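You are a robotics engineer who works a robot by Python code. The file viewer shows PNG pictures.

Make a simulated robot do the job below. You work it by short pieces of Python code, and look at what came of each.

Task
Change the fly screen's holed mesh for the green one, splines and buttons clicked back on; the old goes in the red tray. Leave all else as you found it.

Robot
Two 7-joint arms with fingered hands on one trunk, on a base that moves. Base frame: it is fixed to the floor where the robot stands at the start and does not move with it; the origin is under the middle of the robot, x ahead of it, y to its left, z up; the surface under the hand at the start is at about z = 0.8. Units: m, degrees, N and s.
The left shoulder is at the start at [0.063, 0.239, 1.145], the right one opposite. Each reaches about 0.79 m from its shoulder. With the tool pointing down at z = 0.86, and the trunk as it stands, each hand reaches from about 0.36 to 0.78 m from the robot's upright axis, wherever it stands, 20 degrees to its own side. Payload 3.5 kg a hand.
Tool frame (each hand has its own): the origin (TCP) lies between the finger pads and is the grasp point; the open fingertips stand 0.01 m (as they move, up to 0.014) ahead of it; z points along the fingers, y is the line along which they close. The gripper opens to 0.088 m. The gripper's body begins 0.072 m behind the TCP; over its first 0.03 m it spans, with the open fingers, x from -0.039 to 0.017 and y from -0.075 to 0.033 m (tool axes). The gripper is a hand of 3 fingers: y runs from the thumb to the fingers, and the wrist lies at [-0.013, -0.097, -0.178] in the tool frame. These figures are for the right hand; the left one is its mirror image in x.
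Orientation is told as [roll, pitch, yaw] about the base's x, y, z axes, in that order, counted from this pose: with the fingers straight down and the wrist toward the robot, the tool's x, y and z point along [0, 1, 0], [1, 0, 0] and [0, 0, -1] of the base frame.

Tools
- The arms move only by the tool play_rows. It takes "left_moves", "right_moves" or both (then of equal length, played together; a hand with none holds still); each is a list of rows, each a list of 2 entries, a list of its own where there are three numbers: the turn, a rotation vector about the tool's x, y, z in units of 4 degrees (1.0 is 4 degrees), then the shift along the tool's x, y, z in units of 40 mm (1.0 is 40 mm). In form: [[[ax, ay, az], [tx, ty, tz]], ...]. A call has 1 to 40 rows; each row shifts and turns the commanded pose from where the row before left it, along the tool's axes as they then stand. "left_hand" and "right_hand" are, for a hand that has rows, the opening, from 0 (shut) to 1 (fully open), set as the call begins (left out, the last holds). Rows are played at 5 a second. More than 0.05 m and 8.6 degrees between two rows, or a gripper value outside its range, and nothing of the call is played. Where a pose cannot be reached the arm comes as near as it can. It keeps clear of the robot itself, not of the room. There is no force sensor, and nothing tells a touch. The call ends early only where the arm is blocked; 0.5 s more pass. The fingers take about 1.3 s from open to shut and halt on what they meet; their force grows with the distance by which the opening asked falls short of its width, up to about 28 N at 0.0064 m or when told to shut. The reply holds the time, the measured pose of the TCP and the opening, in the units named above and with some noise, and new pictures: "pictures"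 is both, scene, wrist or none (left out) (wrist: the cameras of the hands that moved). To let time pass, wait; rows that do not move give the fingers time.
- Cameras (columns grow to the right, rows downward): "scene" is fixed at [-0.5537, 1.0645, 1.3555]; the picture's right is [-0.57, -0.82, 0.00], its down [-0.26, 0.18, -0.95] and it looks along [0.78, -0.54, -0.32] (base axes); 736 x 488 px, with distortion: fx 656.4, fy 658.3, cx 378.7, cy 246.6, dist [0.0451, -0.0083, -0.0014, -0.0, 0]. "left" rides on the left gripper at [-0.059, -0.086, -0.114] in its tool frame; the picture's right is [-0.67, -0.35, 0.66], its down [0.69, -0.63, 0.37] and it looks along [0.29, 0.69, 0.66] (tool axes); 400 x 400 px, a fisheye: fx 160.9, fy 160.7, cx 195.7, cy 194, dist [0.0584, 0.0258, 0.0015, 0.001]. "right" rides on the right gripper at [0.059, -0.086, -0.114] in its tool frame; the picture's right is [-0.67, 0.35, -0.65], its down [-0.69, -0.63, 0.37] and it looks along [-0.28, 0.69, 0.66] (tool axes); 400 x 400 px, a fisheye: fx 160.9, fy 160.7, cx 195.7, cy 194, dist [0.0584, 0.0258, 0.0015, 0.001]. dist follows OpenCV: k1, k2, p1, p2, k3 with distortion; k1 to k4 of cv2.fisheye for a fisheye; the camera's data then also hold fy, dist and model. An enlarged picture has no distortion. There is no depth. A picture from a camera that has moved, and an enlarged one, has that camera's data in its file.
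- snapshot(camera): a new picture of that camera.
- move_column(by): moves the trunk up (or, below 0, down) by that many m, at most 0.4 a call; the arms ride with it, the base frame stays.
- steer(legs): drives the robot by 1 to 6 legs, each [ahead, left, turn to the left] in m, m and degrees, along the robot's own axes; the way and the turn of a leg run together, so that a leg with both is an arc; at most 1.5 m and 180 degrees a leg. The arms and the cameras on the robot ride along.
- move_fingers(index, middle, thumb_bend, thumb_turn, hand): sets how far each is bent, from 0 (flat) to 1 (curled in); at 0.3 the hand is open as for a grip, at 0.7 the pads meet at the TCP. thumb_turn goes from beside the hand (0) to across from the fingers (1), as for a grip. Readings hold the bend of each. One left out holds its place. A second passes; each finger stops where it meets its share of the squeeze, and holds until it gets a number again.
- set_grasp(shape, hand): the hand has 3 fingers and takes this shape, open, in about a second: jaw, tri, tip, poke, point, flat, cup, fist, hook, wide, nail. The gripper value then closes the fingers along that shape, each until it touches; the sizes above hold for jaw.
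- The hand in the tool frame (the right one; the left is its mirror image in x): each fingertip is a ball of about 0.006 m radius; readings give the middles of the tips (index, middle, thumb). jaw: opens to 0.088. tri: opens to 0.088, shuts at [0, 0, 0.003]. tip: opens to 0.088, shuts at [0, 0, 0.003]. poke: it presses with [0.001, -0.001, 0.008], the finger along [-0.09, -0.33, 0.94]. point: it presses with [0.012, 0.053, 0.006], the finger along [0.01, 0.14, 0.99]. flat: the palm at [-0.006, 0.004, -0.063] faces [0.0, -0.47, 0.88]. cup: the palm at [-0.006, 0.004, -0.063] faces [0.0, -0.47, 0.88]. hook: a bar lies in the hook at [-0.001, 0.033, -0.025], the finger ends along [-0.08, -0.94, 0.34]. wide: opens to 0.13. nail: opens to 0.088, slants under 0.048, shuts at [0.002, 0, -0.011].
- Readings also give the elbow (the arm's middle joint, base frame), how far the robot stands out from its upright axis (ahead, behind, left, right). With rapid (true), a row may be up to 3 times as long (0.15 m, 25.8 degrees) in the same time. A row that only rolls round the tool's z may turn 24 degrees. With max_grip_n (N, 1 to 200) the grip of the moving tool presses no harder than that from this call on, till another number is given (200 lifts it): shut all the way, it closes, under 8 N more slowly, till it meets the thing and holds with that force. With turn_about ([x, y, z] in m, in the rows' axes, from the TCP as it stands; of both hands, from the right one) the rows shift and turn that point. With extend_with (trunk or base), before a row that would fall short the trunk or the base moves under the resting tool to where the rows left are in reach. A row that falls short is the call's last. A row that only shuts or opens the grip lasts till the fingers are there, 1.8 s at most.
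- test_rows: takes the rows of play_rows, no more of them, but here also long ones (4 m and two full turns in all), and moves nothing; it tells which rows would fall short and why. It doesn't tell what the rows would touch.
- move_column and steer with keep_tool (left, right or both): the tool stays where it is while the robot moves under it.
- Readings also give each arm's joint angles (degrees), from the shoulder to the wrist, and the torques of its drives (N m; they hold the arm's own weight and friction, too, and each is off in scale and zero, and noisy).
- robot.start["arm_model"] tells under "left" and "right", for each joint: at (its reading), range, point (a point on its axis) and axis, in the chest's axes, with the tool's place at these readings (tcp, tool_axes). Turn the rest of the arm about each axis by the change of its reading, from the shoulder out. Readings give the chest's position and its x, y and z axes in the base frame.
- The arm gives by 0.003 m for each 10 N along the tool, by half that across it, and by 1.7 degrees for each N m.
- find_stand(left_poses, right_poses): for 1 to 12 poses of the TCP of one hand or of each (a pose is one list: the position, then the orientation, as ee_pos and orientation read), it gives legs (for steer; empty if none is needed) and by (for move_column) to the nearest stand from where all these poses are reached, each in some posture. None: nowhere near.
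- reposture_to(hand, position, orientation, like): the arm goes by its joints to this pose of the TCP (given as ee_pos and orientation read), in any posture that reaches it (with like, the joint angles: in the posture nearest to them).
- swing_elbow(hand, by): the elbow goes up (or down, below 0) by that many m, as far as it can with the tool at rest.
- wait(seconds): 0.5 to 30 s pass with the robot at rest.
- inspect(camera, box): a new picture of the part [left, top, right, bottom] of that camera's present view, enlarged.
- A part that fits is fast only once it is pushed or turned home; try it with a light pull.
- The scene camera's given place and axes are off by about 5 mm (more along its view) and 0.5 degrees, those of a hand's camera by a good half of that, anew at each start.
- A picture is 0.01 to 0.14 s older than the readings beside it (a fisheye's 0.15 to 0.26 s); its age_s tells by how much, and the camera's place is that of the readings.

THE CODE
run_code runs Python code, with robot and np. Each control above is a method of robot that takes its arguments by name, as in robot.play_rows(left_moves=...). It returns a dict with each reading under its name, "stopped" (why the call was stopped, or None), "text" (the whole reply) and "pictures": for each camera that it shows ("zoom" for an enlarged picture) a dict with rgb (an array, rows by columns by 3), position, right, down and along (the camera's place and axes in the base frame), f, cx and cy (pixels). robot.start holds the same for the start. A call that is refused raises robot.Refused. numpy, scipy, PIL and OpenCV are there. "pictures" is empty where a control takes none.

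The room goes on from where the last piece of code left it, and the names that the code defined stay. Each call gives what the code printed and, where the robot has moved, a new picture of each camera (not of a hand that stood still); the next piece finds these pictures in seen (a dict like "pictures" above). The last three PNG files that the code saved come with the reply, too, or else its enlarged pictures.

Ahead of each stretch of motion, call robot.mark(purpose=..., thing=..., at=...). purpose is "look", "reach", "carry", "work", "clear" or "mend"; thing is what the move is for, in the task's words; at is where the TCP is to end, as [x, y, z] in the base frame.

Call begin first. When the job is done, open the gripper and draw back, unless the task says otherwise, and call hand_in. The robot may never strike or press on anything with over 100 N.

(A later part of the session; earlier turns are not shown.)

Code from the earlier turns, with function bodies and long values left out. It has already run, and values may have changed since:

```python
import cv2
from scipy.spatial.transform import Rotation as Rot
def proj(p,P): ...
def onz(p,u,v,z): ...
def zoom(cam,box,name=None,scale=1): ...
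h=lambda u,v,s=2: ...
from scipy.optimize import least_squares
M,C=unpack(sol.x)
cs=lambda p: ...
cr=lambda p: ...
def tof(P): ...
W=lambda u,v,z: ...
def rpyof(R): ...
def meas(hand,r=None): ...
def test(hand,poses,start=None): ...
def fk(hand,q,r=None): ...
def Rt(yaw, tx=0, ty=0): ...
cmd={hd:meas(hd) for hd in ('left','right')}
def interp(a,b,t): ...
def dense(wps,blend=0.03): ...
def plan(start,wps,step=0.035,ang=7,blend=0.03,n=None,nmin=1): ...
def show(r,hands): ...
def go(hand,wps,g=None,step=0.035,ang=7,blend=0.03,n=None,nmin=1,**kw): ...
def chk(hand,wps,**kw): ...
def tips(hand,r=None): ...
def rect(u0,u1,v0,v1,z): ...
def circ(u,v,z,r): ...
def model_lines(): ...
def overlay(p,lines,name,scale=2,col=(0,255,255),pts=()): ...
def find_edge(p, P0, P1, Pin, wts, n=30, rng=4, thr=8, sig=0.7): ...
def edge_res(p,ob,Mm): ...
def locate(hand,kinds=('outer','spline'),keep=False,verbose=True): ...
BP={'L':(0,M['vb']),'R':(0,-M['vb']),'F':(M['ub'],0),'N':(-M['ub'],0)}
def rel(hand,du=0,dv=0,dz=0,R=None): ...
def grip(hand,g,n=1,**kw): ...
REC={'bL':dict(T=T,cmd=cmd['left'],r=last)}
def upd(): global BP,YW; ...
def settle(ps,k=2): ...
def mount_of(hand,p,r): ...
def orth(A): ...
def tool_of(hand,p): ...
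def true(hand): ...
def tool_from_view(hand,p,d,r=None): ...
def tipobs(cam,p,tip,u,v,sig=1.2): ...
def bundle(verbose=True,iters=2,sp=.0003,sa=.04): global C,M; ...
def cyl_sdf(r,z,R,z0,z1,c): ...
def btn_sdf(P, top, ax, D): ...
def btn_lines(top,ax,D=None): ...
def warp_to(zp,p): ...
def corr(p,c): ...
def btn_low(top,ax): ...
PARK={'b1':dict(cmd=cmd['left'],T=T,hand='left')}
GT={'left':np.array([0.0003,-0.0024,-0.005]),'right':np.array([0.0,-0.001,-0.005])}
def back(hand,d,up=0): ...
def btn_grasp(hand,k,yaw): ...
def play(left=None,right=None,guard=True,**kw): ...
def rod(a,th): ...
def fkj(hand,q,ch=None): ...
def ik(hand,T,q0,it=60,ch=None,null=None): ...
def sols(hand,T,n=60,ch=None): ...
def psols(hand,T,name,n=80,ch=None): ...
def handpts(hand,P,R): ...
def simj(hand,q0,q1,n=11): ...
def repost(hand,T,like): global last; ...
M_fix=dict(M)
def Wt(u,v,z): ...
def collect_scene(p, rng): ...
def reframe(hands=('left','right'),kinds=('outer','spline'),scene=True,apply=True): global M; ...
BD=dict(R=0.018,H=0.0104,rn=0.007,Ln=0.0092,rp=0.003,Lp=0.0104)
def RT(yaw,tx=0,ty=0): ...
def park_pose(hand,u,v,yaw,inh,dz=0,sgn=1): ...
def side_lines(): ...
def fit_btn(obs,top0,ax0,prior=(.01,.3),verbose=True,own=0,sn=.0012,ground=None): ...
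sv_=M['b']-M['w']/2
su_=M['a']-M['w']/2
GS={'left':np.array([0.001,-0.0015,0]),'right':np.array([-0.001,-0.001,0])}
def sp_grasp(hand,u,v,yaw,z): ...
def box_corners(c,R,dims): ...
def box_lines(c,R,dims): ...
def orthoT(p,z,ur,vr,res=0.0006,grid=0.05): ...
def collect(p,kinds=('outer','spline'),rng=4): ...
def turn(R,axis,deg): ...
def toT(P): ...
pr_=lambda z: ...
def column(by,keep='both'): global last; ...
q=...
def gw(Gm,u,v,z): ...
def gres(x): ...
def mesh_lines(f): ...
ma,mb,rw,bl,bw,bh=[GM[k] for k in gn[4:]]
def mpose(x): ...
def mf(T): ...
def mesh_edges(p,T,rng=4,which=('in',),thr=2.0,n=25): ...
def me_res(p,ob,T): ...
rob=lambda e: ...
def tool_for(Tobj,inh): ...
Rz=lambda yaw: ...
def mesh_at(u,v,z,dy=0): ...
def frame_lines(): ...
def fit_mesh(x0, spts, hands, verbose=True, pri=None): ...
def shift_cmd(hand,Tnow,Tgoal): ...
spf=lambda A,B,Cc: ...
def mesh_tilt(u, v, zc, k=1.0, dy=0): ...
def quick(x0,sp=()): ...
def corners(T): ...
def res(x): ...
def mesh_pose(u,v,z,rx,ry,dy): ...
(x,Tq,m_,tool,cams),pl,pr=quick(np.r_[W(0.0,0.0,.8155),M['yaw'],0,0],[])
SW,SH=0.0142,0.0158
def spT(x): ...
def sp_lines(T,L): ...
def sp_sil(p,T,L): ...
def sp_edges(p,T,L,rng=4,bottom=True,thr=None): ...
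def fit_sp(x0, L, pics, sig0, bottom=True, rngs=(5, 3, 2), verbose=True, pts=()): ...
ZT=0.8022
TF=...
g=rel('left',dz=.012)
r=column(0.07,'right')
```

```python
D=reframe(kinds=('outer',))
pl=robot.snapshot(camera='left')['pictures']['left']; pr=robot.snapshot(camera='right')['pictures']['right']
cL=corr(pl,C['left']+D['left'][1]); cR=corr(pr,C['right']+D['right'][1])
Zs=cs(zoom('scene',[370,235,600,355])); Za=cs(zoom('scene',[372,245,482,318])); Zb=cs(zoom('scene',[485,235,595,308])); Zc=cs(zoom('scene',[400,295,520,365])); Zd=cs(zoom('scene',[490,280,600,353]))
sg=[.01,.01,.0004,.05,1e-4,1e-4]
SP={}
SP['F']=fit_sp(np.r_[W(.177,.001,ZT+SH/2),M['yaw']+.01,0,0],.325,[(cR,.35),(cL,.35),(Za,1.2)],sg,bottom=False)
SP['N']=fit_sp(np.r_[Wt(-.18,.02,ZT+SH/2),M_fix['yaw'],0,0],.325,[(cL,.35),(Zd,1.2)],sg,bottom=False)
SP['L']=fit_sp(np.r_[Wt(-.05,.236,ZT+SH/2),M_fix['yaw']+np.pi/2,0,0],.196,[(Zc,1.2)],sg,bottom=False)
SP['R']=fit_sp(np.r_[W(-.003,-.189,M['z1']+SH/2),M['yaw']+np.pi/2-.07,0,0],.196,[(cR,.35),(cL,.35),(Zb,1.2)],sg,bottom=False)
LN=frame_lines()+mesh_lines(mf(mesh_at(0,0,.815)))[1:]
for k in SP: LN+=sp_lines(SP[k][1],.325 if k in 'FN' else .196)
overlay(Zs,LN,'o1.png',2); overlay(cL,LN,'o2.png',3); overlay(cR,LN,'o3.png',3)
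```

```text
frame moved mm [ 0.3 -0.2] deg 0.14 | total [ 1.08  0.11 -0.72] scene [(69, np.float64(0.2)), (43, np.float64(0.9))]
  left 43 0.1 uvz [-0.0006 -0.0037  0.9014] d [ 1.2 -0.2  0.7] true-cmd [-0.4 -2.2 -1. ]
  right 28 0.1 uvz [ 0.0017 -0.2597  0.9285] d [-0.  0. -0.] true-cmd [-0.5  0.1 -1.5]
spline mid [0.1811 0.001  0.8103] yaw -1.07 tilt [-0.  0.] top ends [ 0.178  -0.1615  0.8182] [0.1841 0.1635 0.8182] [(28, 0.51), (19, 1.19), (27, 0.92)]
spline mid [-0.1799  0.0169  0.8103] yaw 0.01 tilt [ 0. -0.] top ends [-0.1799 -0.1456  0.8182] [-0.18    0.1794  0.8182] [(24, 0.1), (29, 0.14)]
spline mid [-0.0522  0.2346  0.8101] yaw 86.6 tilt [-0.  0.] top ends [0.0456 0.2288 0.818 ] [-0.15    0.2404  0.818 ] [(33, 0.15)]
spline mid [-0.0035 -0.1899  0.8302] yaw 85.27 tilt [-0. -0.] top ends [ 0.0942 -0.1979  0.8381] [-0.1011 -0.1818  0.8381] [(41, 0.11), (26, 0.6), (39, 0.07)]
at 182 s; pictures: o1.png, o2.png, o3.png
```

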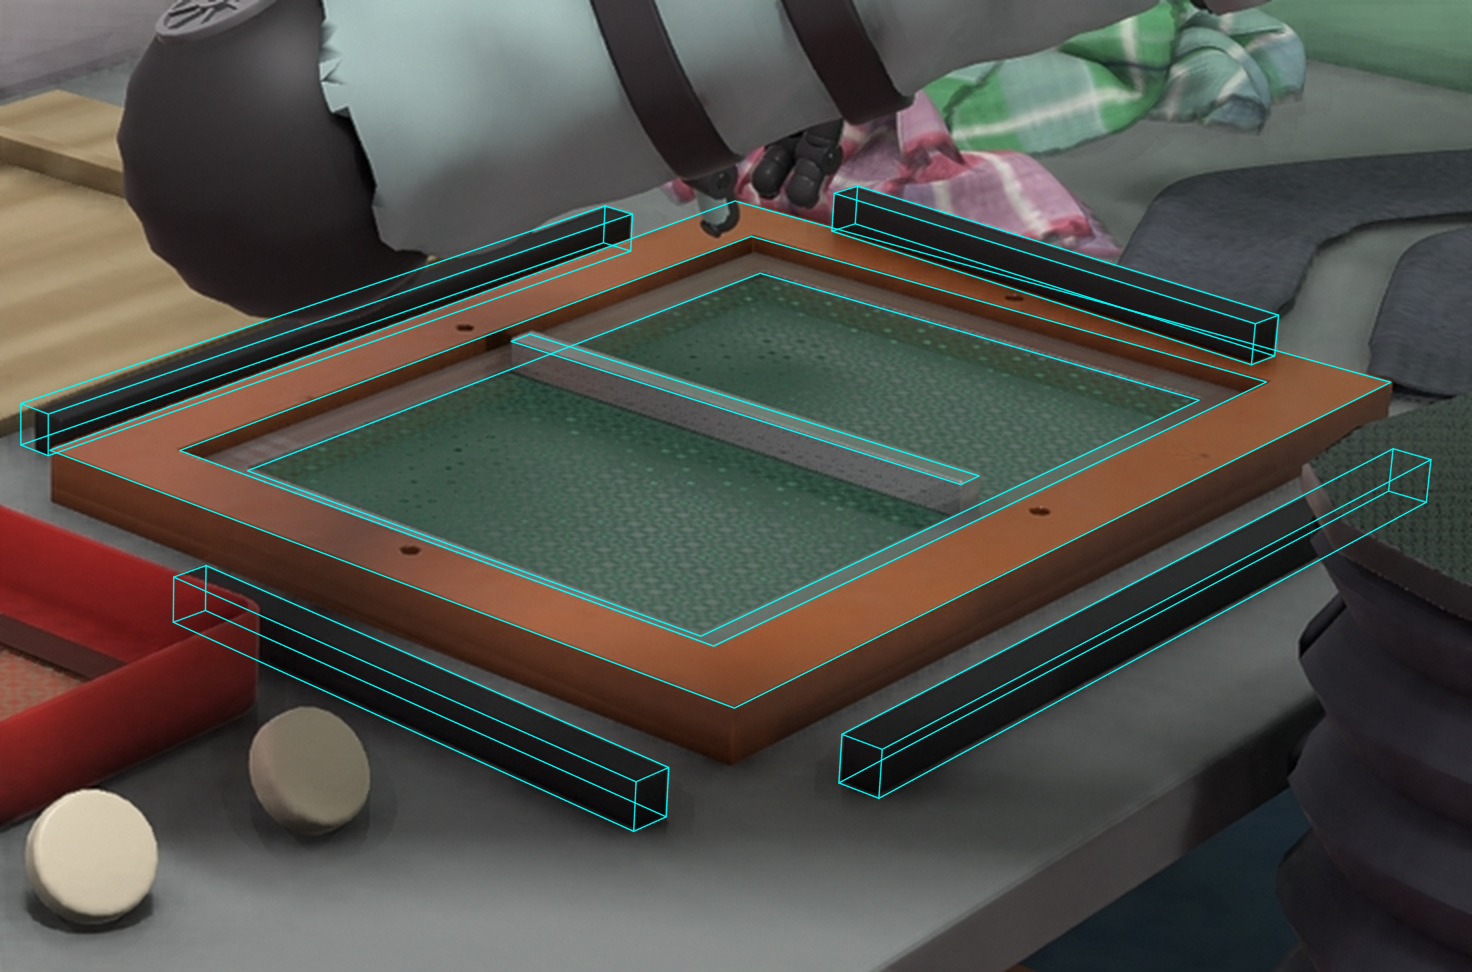

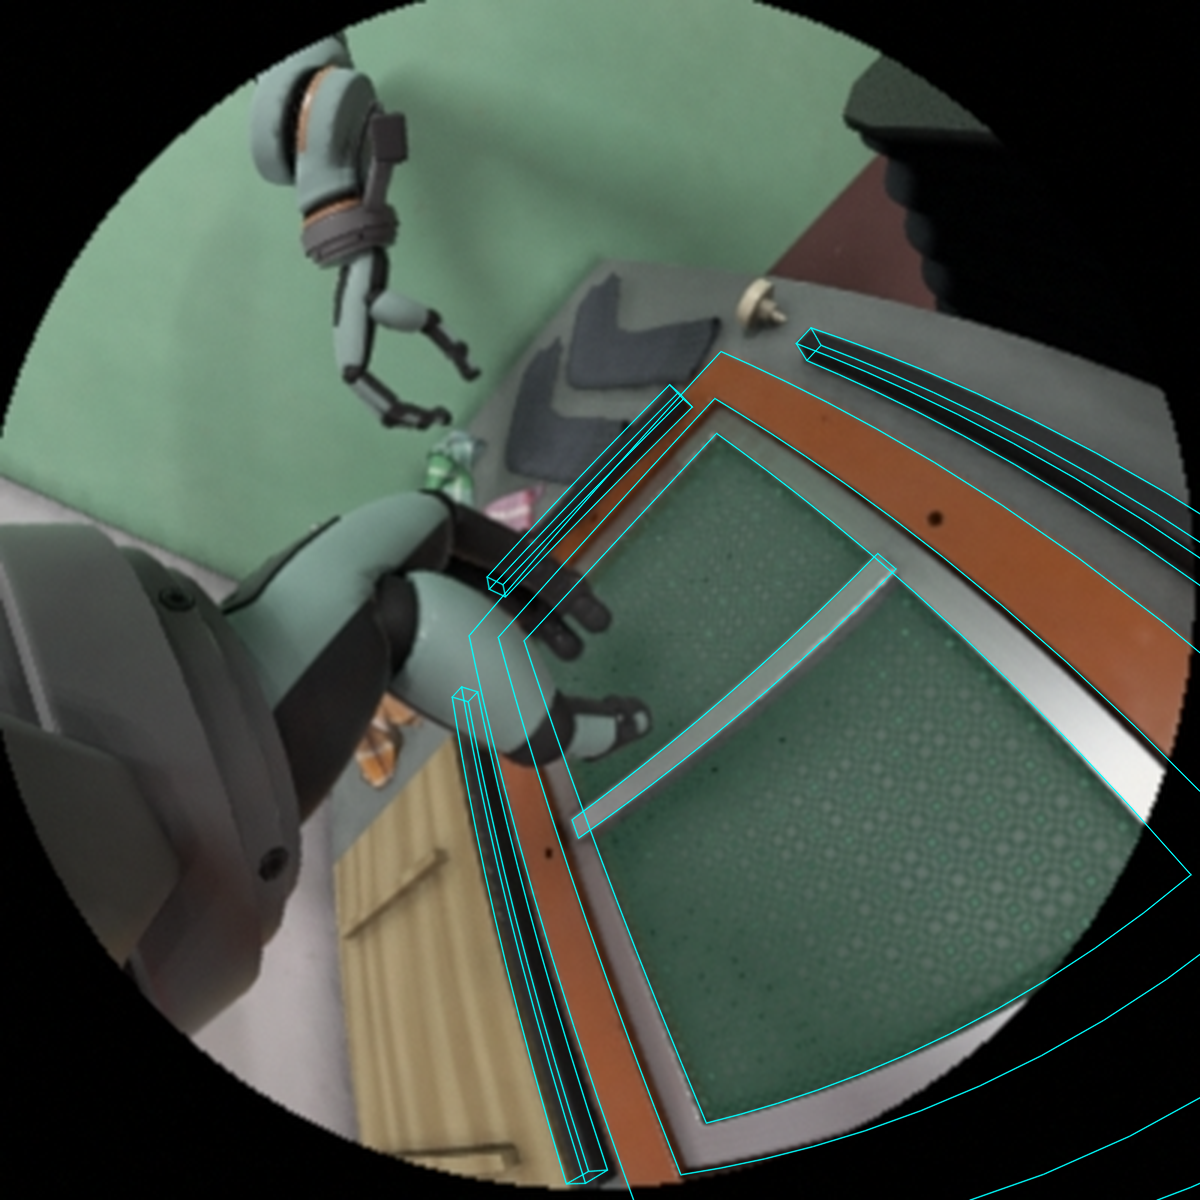

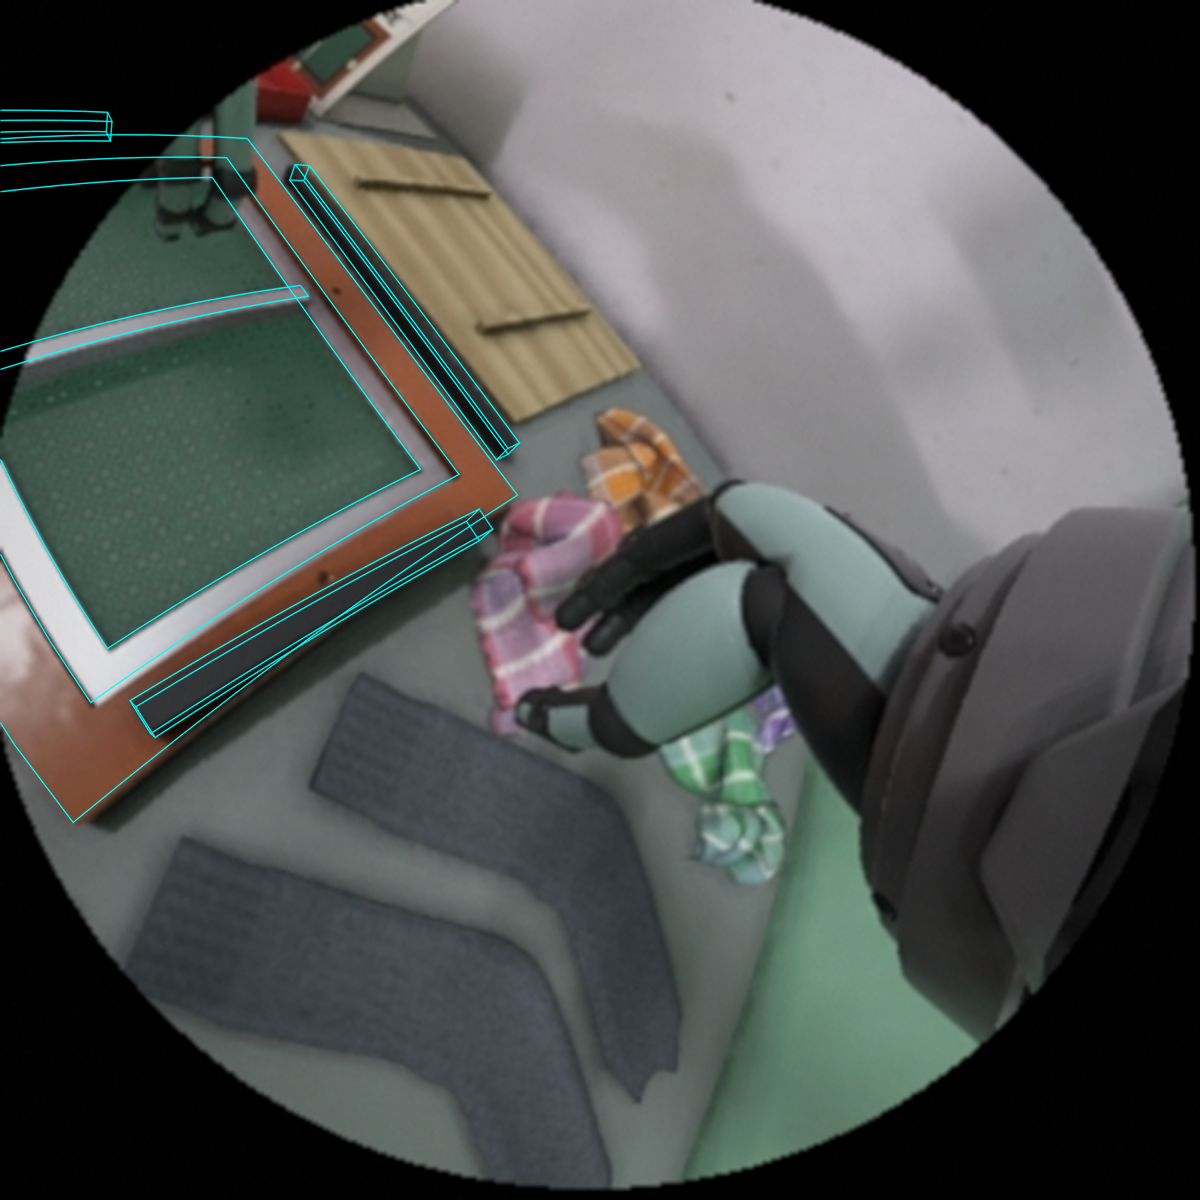

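```python
hw,hh=SW/2-.0005,SH/2-.0003
pts=[(Zs,h(36,402),(hw,.162,hh),1),(Zs,h(607,207),(hw,-.162,hh),1),(Zs,h(632,214),(-hw,-.162,hh),1)]
SP['F']=fit_sp(np.r_[W(.177,.001,ZT+SH/2),M['yaw']+.01,0,0],.325,[],sg,pts=pts,rngs=(1,))
def sp_hover(hand,T,off,dz,flip=0):
    # tool pose over a spline: pinch across it, off along it from its middle, dz over the grip height
    ax=T[1][:,1]; yaw=np.degrees(np.arctan2(ax[1],ax[0]))-90-np.degrees(M['yaw'])+flip
    R=Rt(yaw); P=T[0]+ax*off; P=np.array([P[0],P[1],T[0][2]+SH/2-0.0008+dz]); return P-R@GS[hand],R
hR=sp_hover('right',SP['F'][1],-.019,.024); hL=sp_hover('left',SP['L'][1],0,.11,flip=-180)
print(tof(hR[0]),rpyof(hR[1]),tof(hL[0]),rpyof(hL[1]))
pR=plan(cmd['right'],[(W(.13,-.09,.90),Rt(3)),(hR[0]+[0,0,.02],hR[1]),hR],step=.03,blend=.03)
pL=plan(cmd['left'],[hL],n=len(pR)-4)
robot.mark(purpose='reach',thing='far long spline',at=[float(v) for v in hR[0]-[0,0,.024]])
play(left=pL,right=settle(pR),rg=.27)
Tr,d=locate('right',('outer',))
pr=robot.snapshot(camera='right')['pictures']['right']; cR=corr(pr,C['right']+d)
overlay(cR,frame_lines()+sp_lines(SP['F'][1],.325),'o3.png',3)
overlay(cs(zoom('scene',[370,215,600,355])),frame_lines()+sp_lines(SP['F'][1],.325),'o1.png',2)
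```

```text
spline mid [ 0.1801 -0.0023  0.81  ] yaw -0.28 tilt [ 0. -0.] top ends [ 0.1793 -0.1648  0.8179] [0.1809 0.1602 0.8179] []
[ 0.1803 -0.0198  0.8411] [0.     0.     9.1835] [-0.0537  0.2337  0.9272] [  0.       0.     -83.9316]
left uvz [-0.0539  0.2327  0.9265] rpy [-0.1, -0.2, -83.9] err_mm [ 0.  -1.  -0.7] rot [-0.2  0.1  0. ] w 0.0266 
  tips [[-0.0046, 0.0205, 0.0043], [0.0105, 0.0186, 0.0028], [0.0, -0.02, 0.0022]] 
  q [3.4, 88.8, -3.0, 121.2, -82.9, 73.5, 98.2] tq [5.1, 9.74, 6.05, 0.41, 0.26, 0.01, 0.09] elb [0.086, 0.5398, 1.1339]
right uvz [ 0.1792 -0.017   0.8384] rpy [-0.1, 0.1, 9.4] err_mm [-1.5  2.6 -2.7] rot [-0.1  0.1  0.2] w 0.0234 
  tips [[0.0051, 0.0186, 0.004], [-0.0087, 0.0179, 0.0028], [-0.0005, -0.0195, 0.002]] 
  q [99.5, 4.6, -106.2, 48.3, -122.8, 53.7, -121.1] tq [15.79, 4.15, 3.87, -2.54, -0.24, -0.11, 0.11] elb [0.357, -0.1359, 1.1333]
t 185.1 stopped None chest [0.0148, -0.0133, 1.1498]
locate right n 34 med 0.1 uvz [ 0.1773 -0.0183  0.8409] rpy [-0.13 -0.01  9.35] true-meas [-1.7 -1.6  2.5] true-cmd [-3.2  1.  -0.2]
at 185 s; pictures: scene, right, left, o3.png, o1.png
```

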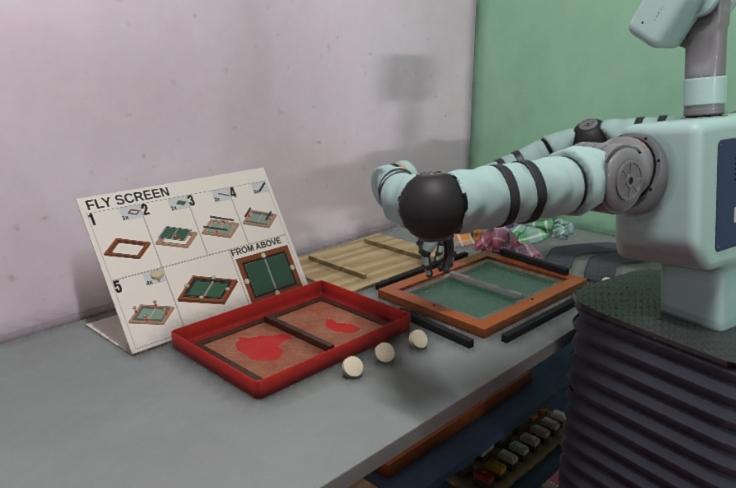

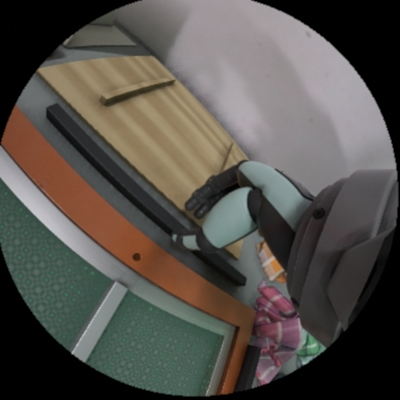

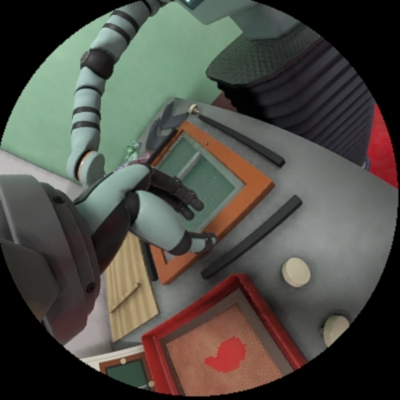

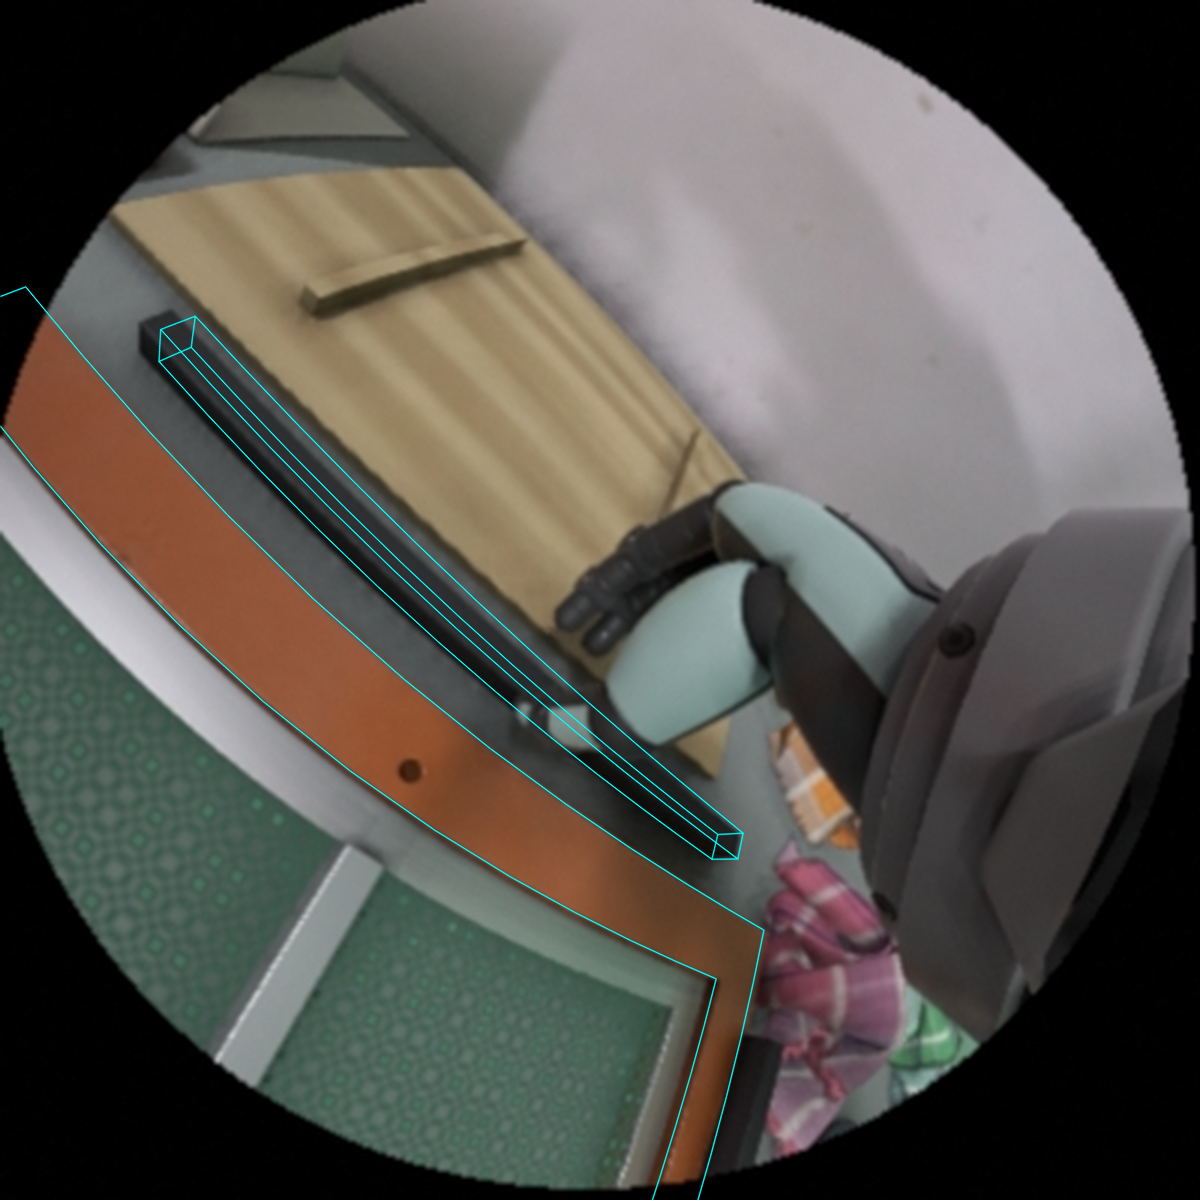

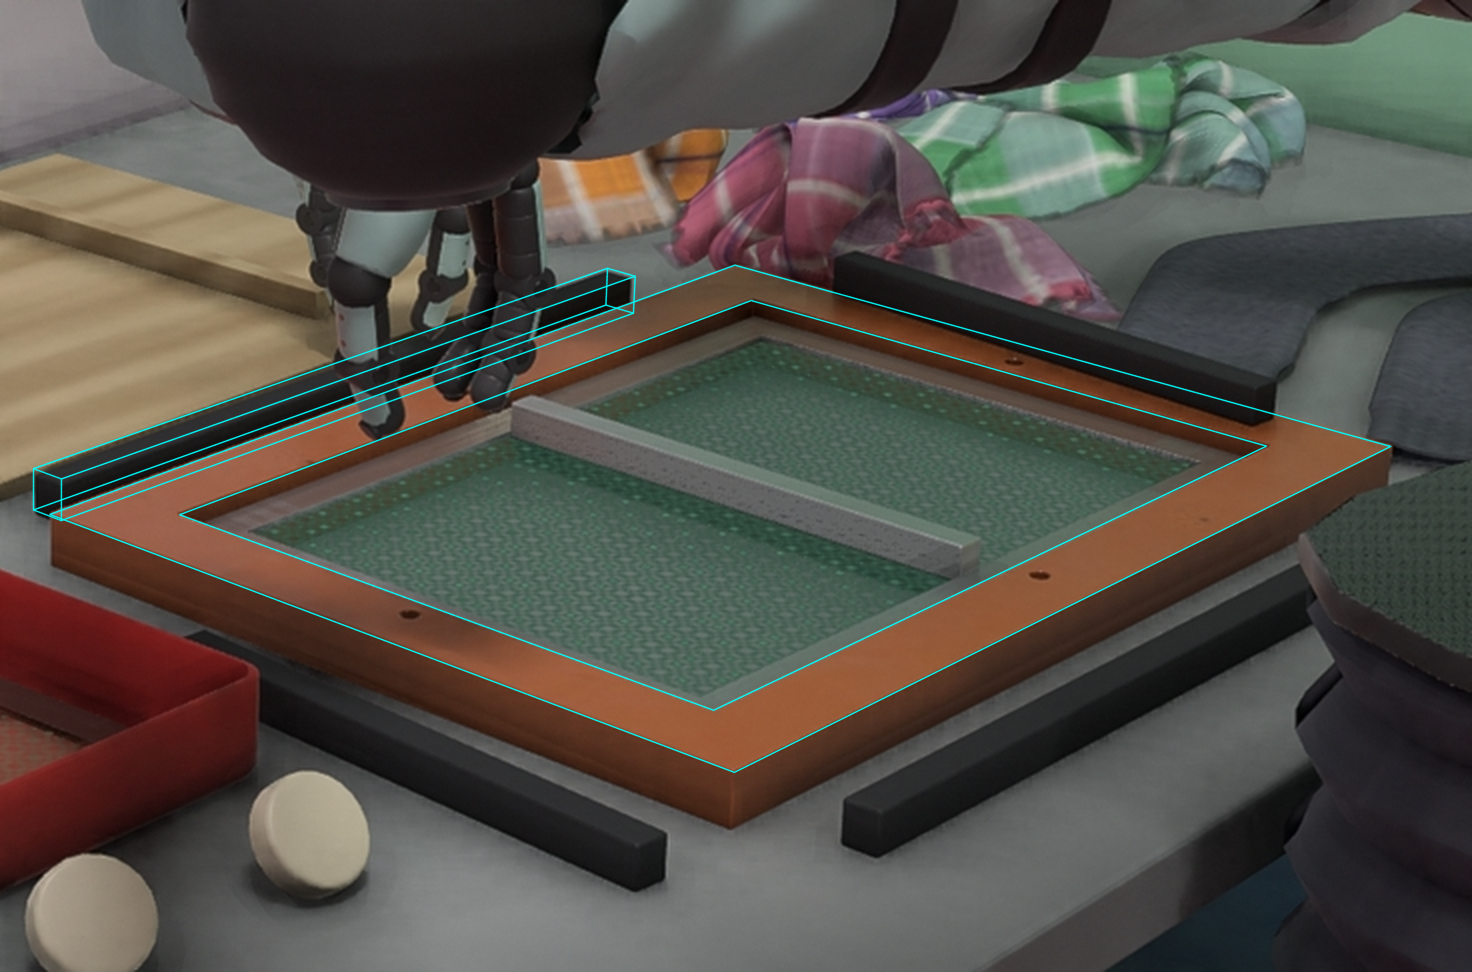

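```python
za=zoom('right',[30,85,90,145],'za.png',2); zb=zoom('right',[215,255,275,315],'zb.png',2)
print({k:za[k] for k in za if k!='rgb'}); print(pr['along'])
```

```text
{'position': array([0.517 , 0.1375, 0.9542]), 'right': array([ 0.4539, -0.6023,  0.6567]), 'down': array([-0.5081, -0.7804, -0.3646]), 'along': array([ 0.732 , -0.1682, -0.6602]), 'f': 443.4, 'cx': 738.3, 'cy': 521.5, 'age_s': 0.192}
[ 0.732  -0.1682 -0.6602]
at 185 s; pictures: za.png, zb.png
```

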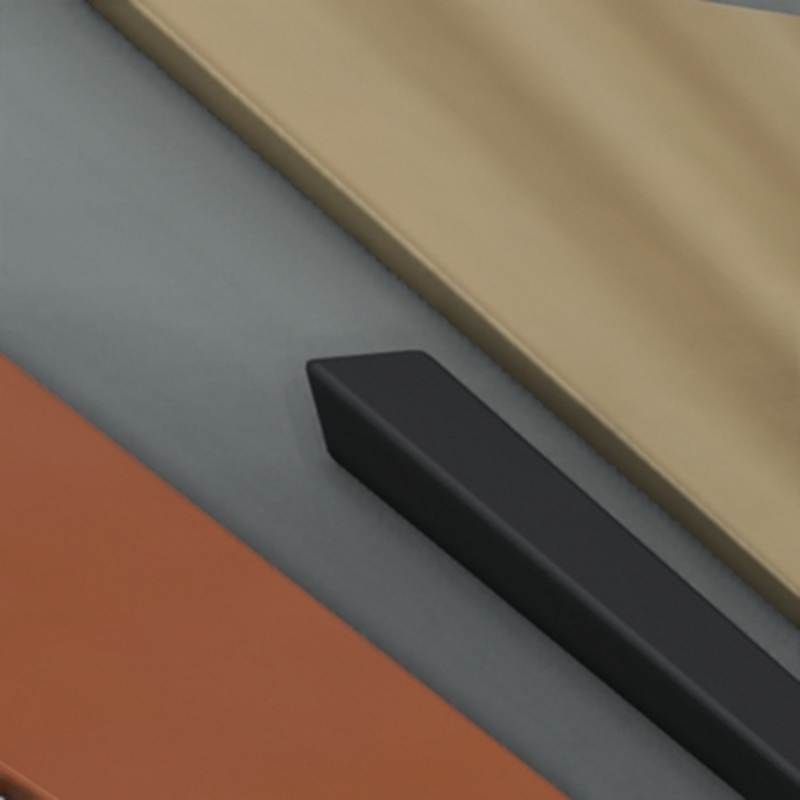

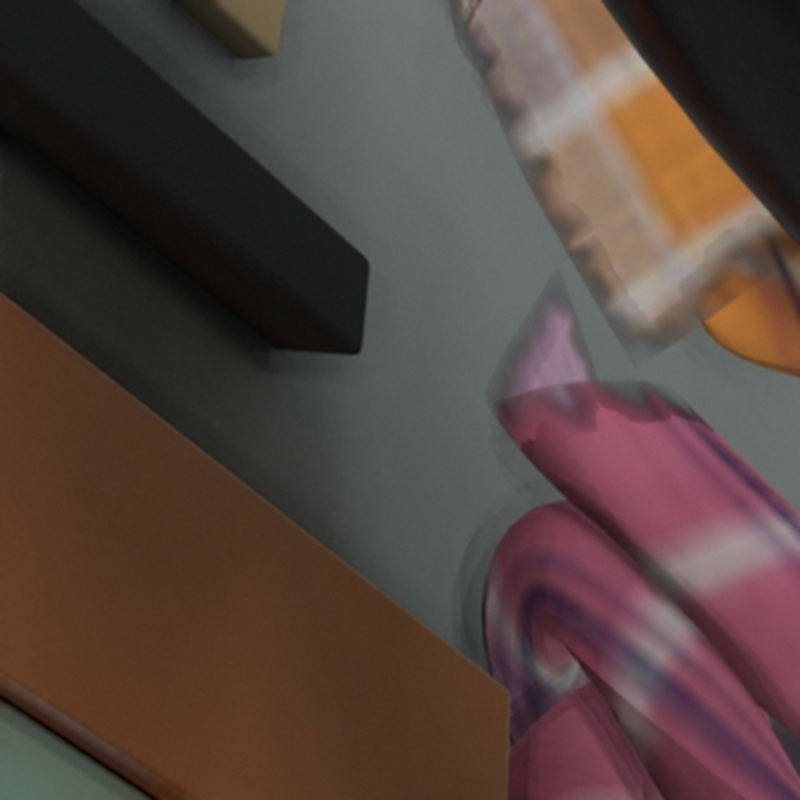

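```python
def cz(z,hand,d): return corr(z,C[hand]+d)
Za_,Zb_=cz(za,'right',d),cz(zb,'right',d)
P_=[(Za_,h(305,362),(-1,1,1),1.5),(Za_,h(425,349),(1,1,1),1.5),(Za_,h(329,454),(-1,1,-1),1.5),(Zb_,h(370,261),(1,-1,1),1.5),(Zb_,h(360,354),(-1,-1,1),1.5),(Zb_,h(279,349),(-1,-1,-1),2),(Zs,h(36,402),(1,1,1),1),(Zs,h(607,207),(1,-1,1),1),(Zs,h(632,214),(-1,-1,1),1)]
def res(x):
    T=spT(np.r_[x[:4],0,0]); return np.concatenate([(proj(p_,T[0]+T[1]@(np.array(s)*x[4:7]/2))[0]-np.array(uv))/sg_ for p_,uv,s,sg_ in P_])
r_=least_squares(res,np.r_[SP['F'][0][:4],SW,.325,SH],x_scale=.001); x=r_.x
print(tof(x[:3]),np.degrees(x[3]-M['yaw']),x[4:],np.round(r_.fun,1))
print(tof(onz(Zb_,*h(510,690),M['z1'])), tof(onz(cR,*h(410,770,3),M['z1'])))
```

```text
[0.176  0.0027 0.813 ] 0.428813606620682 [0.013  0.3251 0.0143] [ 0.2 -0.1  0.1  0.5 -0.1 -0.4 -0.4  0.4  0.   0.6 -0.5  0.1 -0.   2.3 -1.1 -2.1 -0.8 -2. ]
[ 0.145  -0.1981  0.8222] [0.1238 0.0006 0.8222]
at 185 s; pictures: none, as the robot has not moved
```

```python
MESH0=(-.0004,-.0004,.815)
IN=set()      # splines that are in
BTN=set()     # buttons that are in
def find_holes(p,keys):
    out=[]; img=p['rgb'].astype(float)[...,0]
    for k in keys:
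        P=np.r_[BP[k],M['z1']]; Wp=W(*P)
        if (Wp-p['position'])@np.array(p['along'])<.02: continue
        ring=proj(p,np.array(circ(*BP[k],M['z1'],.0035))); c=proj(p,Wp)[0]; rad=np.linalg.norm(ring-c,axis=1)
        if not(10<c[0]<img.shape[1]-10 and 10<c[1]<img.shape[0]-10) or rad.min()<1.0: continue
        if p.get('model')=='fisheye' and np.hypot(*(c-[p['cx'],p['cy']]))>185: continue
        g=cv2.GaussianBlur(img,(0,0),max(.8,rad.min()*.5)); R=int(max(3,rad.max()*1.2)); x0,y0=np.round(c).astype(int)
        w=g[y0-R:y0+R+1,x0-R:x0+R+1]; 
        if w.shape!=(2*R+1,2*R+1): continue
        j,i=np.unravel_index(np.argmin(w),w.shape); x1,y1=x0-R+i,y0-R+j; R2=int(np.ceil(rad.max()*1.3+1))
        w=img[y1-R2:y1+R2+1,x1-R2:x1+R2+1]; 
        if w.shape!=(2*R2+1,2*R2+1): continue
        bd=np.r_[w[0],w[-1],w[:,0],w[:,-1]]; bg=np.median(bd)
        if bg<70 or np.percentile(bd,5)<.72*bg or w.min()>.7*bg: continue
        wt=np.clip((bg*.88-w)/(bg*.88-bg*.6),0,1); yy,xx=np.mgrid[-R2:R2+1,-R2:R2+1]
        out.append((P,np.array([x1+(wt*xx).sum()/wt.sum(),y1+(wt*yy).sum()/wt.sum()]),k))
    return out
def mesh_obs(p,rng):
    ob=mesh_edges(p,mesh_at(*MESH0),rng); a,b=ma-rw,mb-rw; cam=tof(p['position']); keep=[]
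    for o in ob:
        P=o[0]; side='F' if P[0]>a-1e-4 else 'N' if P[0]<-a+1e-4 else 'L' if P[1]>0 else 'R'
        if side not in IN: keep.append(o)
    return keep
def seat(k):
    if k in 'FN': return W((1 if k=='F' else -1)*su_,0,M['z2']-SH/2),Rz(M['yaw'])
    return W(0,(1 if k=='L' else -1)*sv_,M['z2']-SH/2),Rz(M['yaw']+np.pi/2)
def loc2(hand,p=None,verbose=True,name=None,extra=()):
    p=p or robot.snapshot(camera=hand)['pictures'][hand]; d=np.zeros(6); Tm_=mesh_at(*MESH0)
    for rng in (4,2.5,2):
        c=corr(p,C[hand]+d); of=collect(c,('outer',),rng=rng); om=mesh_obs(c,rng); oh=find_holes(c,[k for k in 'LRFN' if k not in BTN])
        def res(d):
            c=corr(p,C[hand]+d)
            r=[.6*rob(edge_res(c,of,M)/.3),.45*rob(me_res(c,om,Tm_)/.35),d[:3]/np.radians(.2),d[3:]/.0015]
            r+=[1.5*rob((proj(c,W(*P))[0]-uv)/.4) for P,uv,k in oh]
            r+=[(proj(corr(z,C[hand]+d),W(*P))[0]-np.array(uv))/s for z,uv,P,s in extra]
            return np.concatenate(r)
        d=least_squares(res,d,x_scale=.001).x
    c=corr(p,C[hand]+d); T=tool_from_view(hand,p,d)
    if verbose: print('loc',hand,'uvz',np.round(tof(T[0]),4),'rpy',np.round(rpyof(T[1]),2),'true-cmd',np.round((T[0]-cmd[hand][0])*1000,1),'true-meas',np.round((T[0]-meas(hand)[0])*1000,1),'| n',len(of),len(om),'med',[round(float(np.median(np.abs(e))),2) for e in (edge_res(c,of,M),me_res(c,om,Tm_)) if len(e)],[(k,np.round(proj(c,W(*P))[0]-uv,1).tolist()) for P,uv,k in oh])
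    if name: overlay(c,frame_lines()+mesh_lines(mf(Tm_))[1:]+sum([sp_lines(seat(k),.325 if k in 'FN' else .196) for k in IN],[]),name,3)
    return T,d,c
Tr,d,cR=loc2('right',name='o3.png')
Tr,d,cR=loc2('right',extra=[(zb,h(510,690),(M['A'],-M['B'],M['z1']),1.5)])
Za_,Zb_=cz(za,'right',d),cz(zb,'right',d)
P_=[(Za_,)+q[1:] for q in P_[:3]]+[(Zb_,)+q[1:] for q in P_[3:6]]+P_[6:]
r_=least_squares(res,x,x_scale=.001); x=r_.x
print(tof(x[:3]),np.degrees(x[3]-M['yaw']),x[4:],np.round(r_.fun,1))
```

```text
loc right uvz [ 0.1768 -0.0184  0.8422] rpy [ 0.09 -0.01  9.48] true-cmd [-3.7  0.8  1.1] true-meas [-2.2 -1.8  3.8] | n 34 53 med [0.1, 0.29] [('F', [0.3, -0.2])]
loc right uvz [ 0.1769 -0.0179  0.8414] rpy [0.42 0.01 9.58] true-cmd [-3.6  1.3  0.3] true-meas [-2.1 -1.3  3. ] | n 35 53 med [0.2, 0.32] [('F', [0.9, 0.2])]
[0.1752 0.005  0.814 ] 0.339690639144449 [0.0129 0.3236 0.0142] [ 0.1  0.2 -0.4  1.   0.2 -0.3 -0.1  0.8  0.2  1.  -0.4  0.5 -1.1  1.9 -2.3 -2.1 -2.1 -2. ]
at 185 s; pictures: o3.png
```

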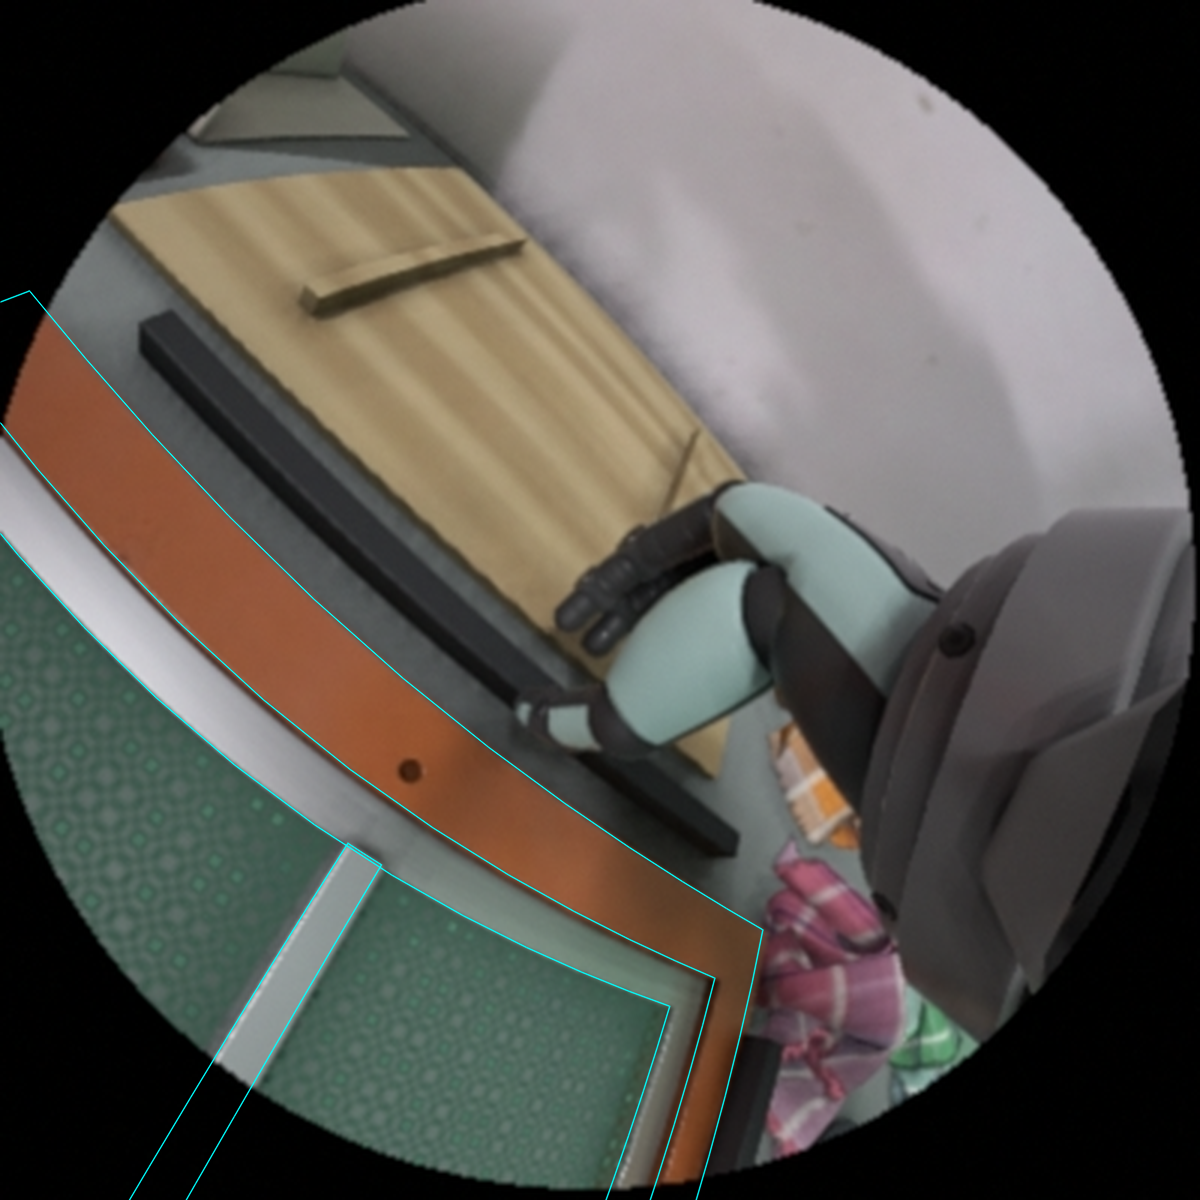

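```python
g=rel('right',du=-.001,dv=.0052,dz=-.0215)
g0=rel('right',du=-.001,dv=.0052,dz=-.008)
ps=plan(cmd['right'],[g0,g],n=5,blend=.004)
play(right=settle(ps))
Tr,d,cR=loc2('right')
za=zoom('right',[20,70,100,150],'za.png',2); zb=zoom('right',[215,245,275,305],'zb.png',2); zc=zoom('right',[150,180,230,260],'zc.png',2)
```

```text
right uvz [ 0.1777 -0.0138  0.819 ] rpy [-0.1, 0.1, 9.4] err_mm [-1.6  0.5 -0.6] rot [-0.1  0.1  0.2] w 0.0234 
  tips [[0.0051, 0.0186, 0.004], [-0.0087, 0.0179, 0.0028], [-0.0005, -0.0195, 0.002]] 
  q [96.9, 1.8, -106.8, 43.9, -123.2, 52.1, -121.3] tq [16.07, 3.06, 3.8, -2.65, -0.21, -0.1, 0.11] elb [0.3546, -0.1248, 1.1151]
t 186.6 stopped None chest [0.0149, -0.0134, 1.1498]
loc right uvz [ 0.1761 -0.0135  0.8197] rpy [0.18 0.07 9.52] true-cmd [-3.3  0.6  0. ] true-meas [-1.7  0.1  0.7] | n 32 50 med [0.1, 0.22] [('F', [0.2, -0.2])]
at 187 s; pictures: scene, right, za.png, zb.png, zc.png
```

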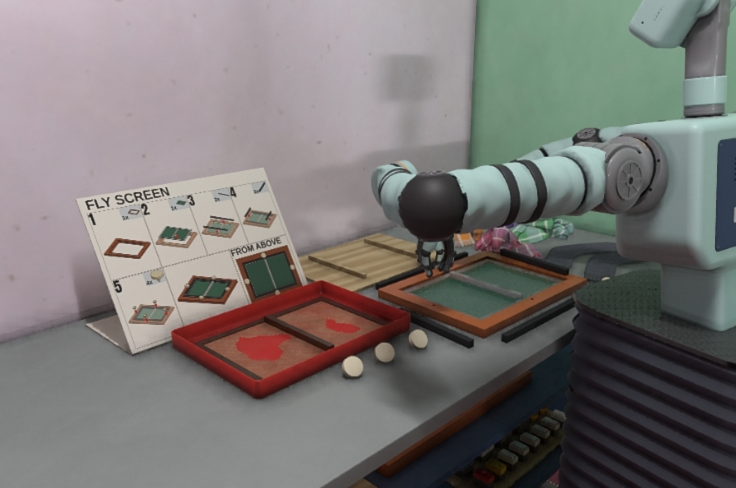

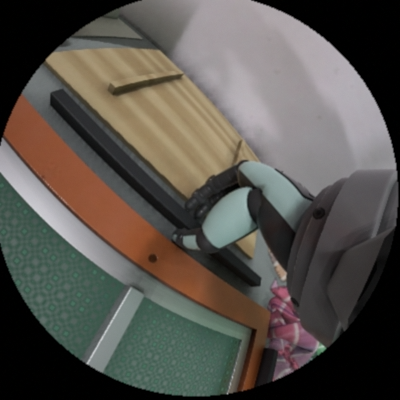

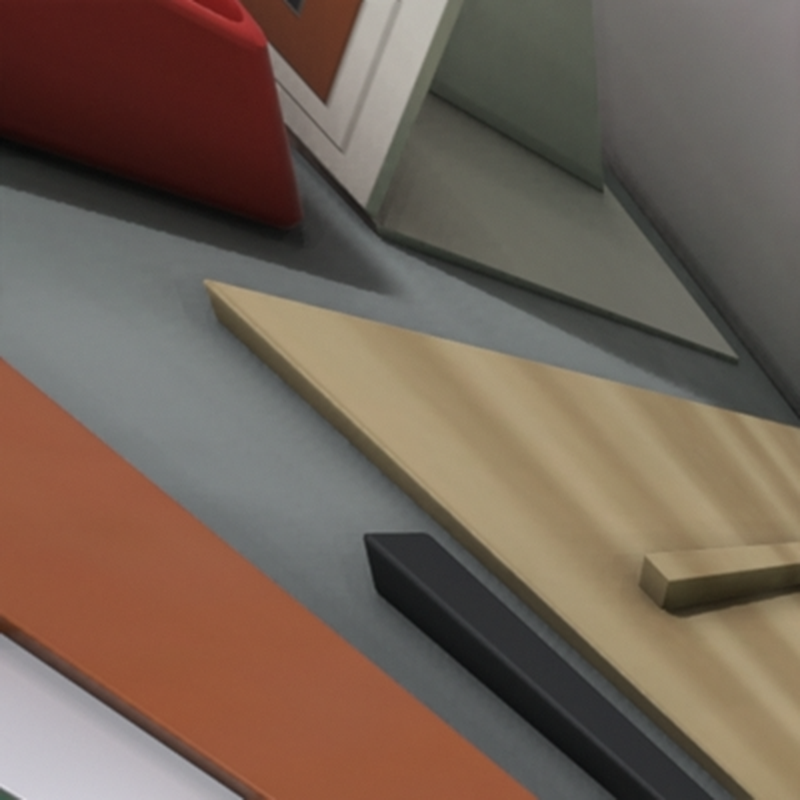

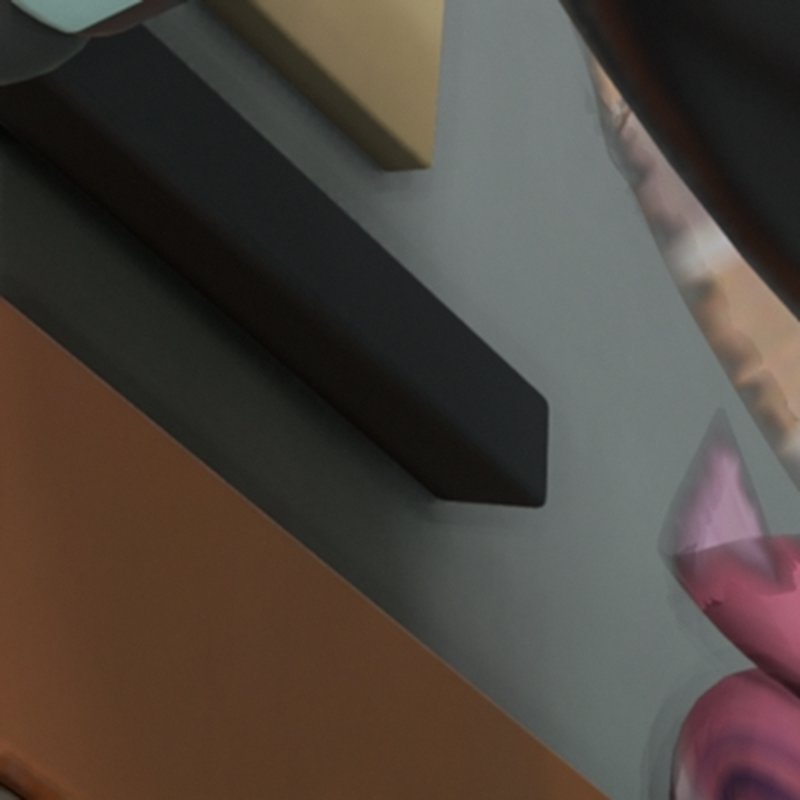

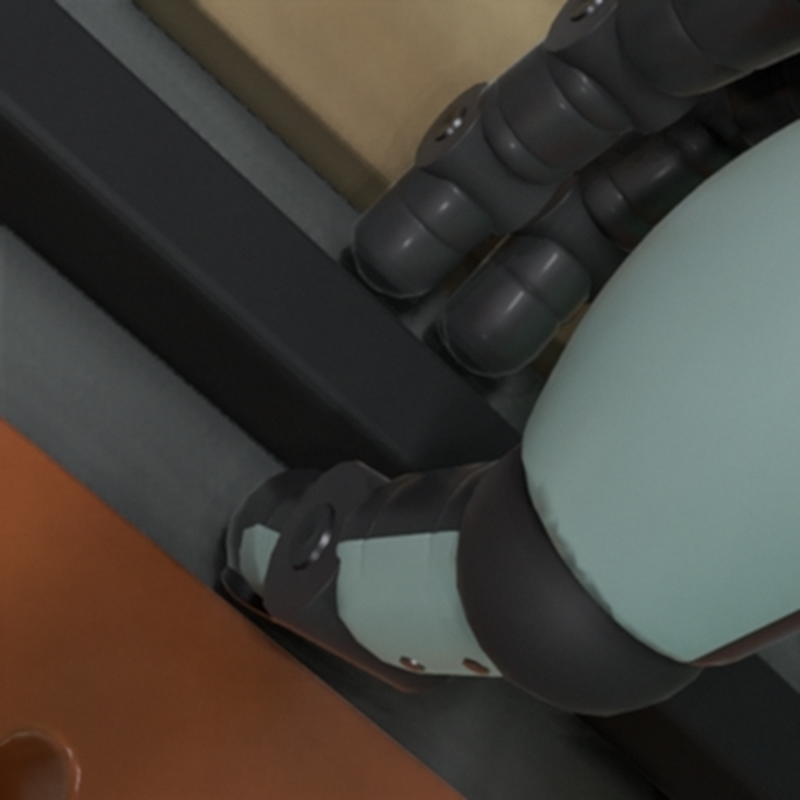

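```python
DL=np.array([.013,.324,.0144]); DS=np.array([.013,.195,.0144])
def fit_corners(P_,x0,dims,free=(0,1,2,3),verbose=True,Tt=None):
    x0=np.array(x0,float); free=list(free)
    def mk(y): x=x0.copy(); x[free]=y; return x
    def res(y):
        T=spT(mk(y)); return np.concatenate([(proj(p_,T[0]+T[1]@(np.array(s)*dims/2))[0]-np.array(uv))/sg_ for p_,uv,s,sg_ in P_])
    r_=least_squares(res,x0[free],x_scale=.001); x=mk(r_.x); T=spT(x)
    if verbose:
        print('mid',np.round(tof(x[:3]),4),'top',round(x[2]+SH/2,4),'yaw',round(np.degrees(x[3]-M['yaw']),2),'tilt',np.round(np.degrees(x[4:6]),2),'res',np.round(r_.fun,1))
        if Tt is not None: print('  top middle in tool',np.round(Tt[1].T@(T[0]+T[1]@[0,0,SH/2]-Tt[0])*1000,1),'axis in tool',np.round(Tt[1].T@T[1][:,1],4))
    return x,T
Za_,Zb_=cz(za,'right',d),cz(zb,'right',d)
P_=[(Za_,h(363,535),(-1,1,1),1.5),(Za_,h(427,532),(1,1,1),1.5),(Za_,h(375,589),(-1,1,-1),1.5),(Zb_,h(549,402),(1,-1,1),1.5),(Zb_,h(545,507),(-1,-1,1),1.5),(Zb_,h(439,498),(-1,-1,-1),2)]
x,T=fit_corners(P_,np.r_[x[:4],0,0],DL,Tt=Tr)
x_,T_=fit_corners(P_,x,DL,free=(0,1,2,3,4),Tt=Tr)
print(REC['sF'].keys())
q=REC['sF']['p']; Tq_=tool_of('right',q); cq=cr(q)
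xx,TT=fit_sp(np.r_[Tq_[0]+W(0,.015,-SH/2)-W(0,0,0),M['yaw'],0,0],.325,[(cq,.35)],[.004,.004,.004,.02,.01,1e-4],bottom=False)
print(Tq_[1].T@(TT[0]+TT[1]@[0,0,SH/2]-Tq_[0])); overlay(cq,sp_lines(TT,.325),'o3.png',3)
```

```text
mid [0.1753 0.0041 0.8137] top 0.8216 yaw 0.41 tilt [0. 0.] res [-0.2 -0.5  0.2  0.3  0.1  0.3 -0.4 -0.5 -0.   0.2  0.6  0.4]
  top middle in tool [17.6 -0.8 -1.9] axis in tool [ 1.     -0.0063  0.0032]
mid [0.1753 0.0038 0.8138] top 0.8217 yaw 0.48 tilt [0.09 0.  ] res [-0.2 -0.5  0.2  0.3  0.1  0.3 -0.4 -0.5 -0.   0.2  0.6  0.3]
  top middle in tool [17.2 -0.8 -2. ] axis in tool [ 1.     -0.0074  0.0016]
dict_keys(['T', 'TL', 'cmd', 'z0'])
Traceback (most recent call last):
  File "code131", line 17, in <module>
    q=REC['sF']['p']; Tq_=tool_of('right',q); cq=cr(q)
      ~~~~~~~~~^^^^^
KeyError: 'p'
at 187 s; pictures: none, as the robot has not moved
```

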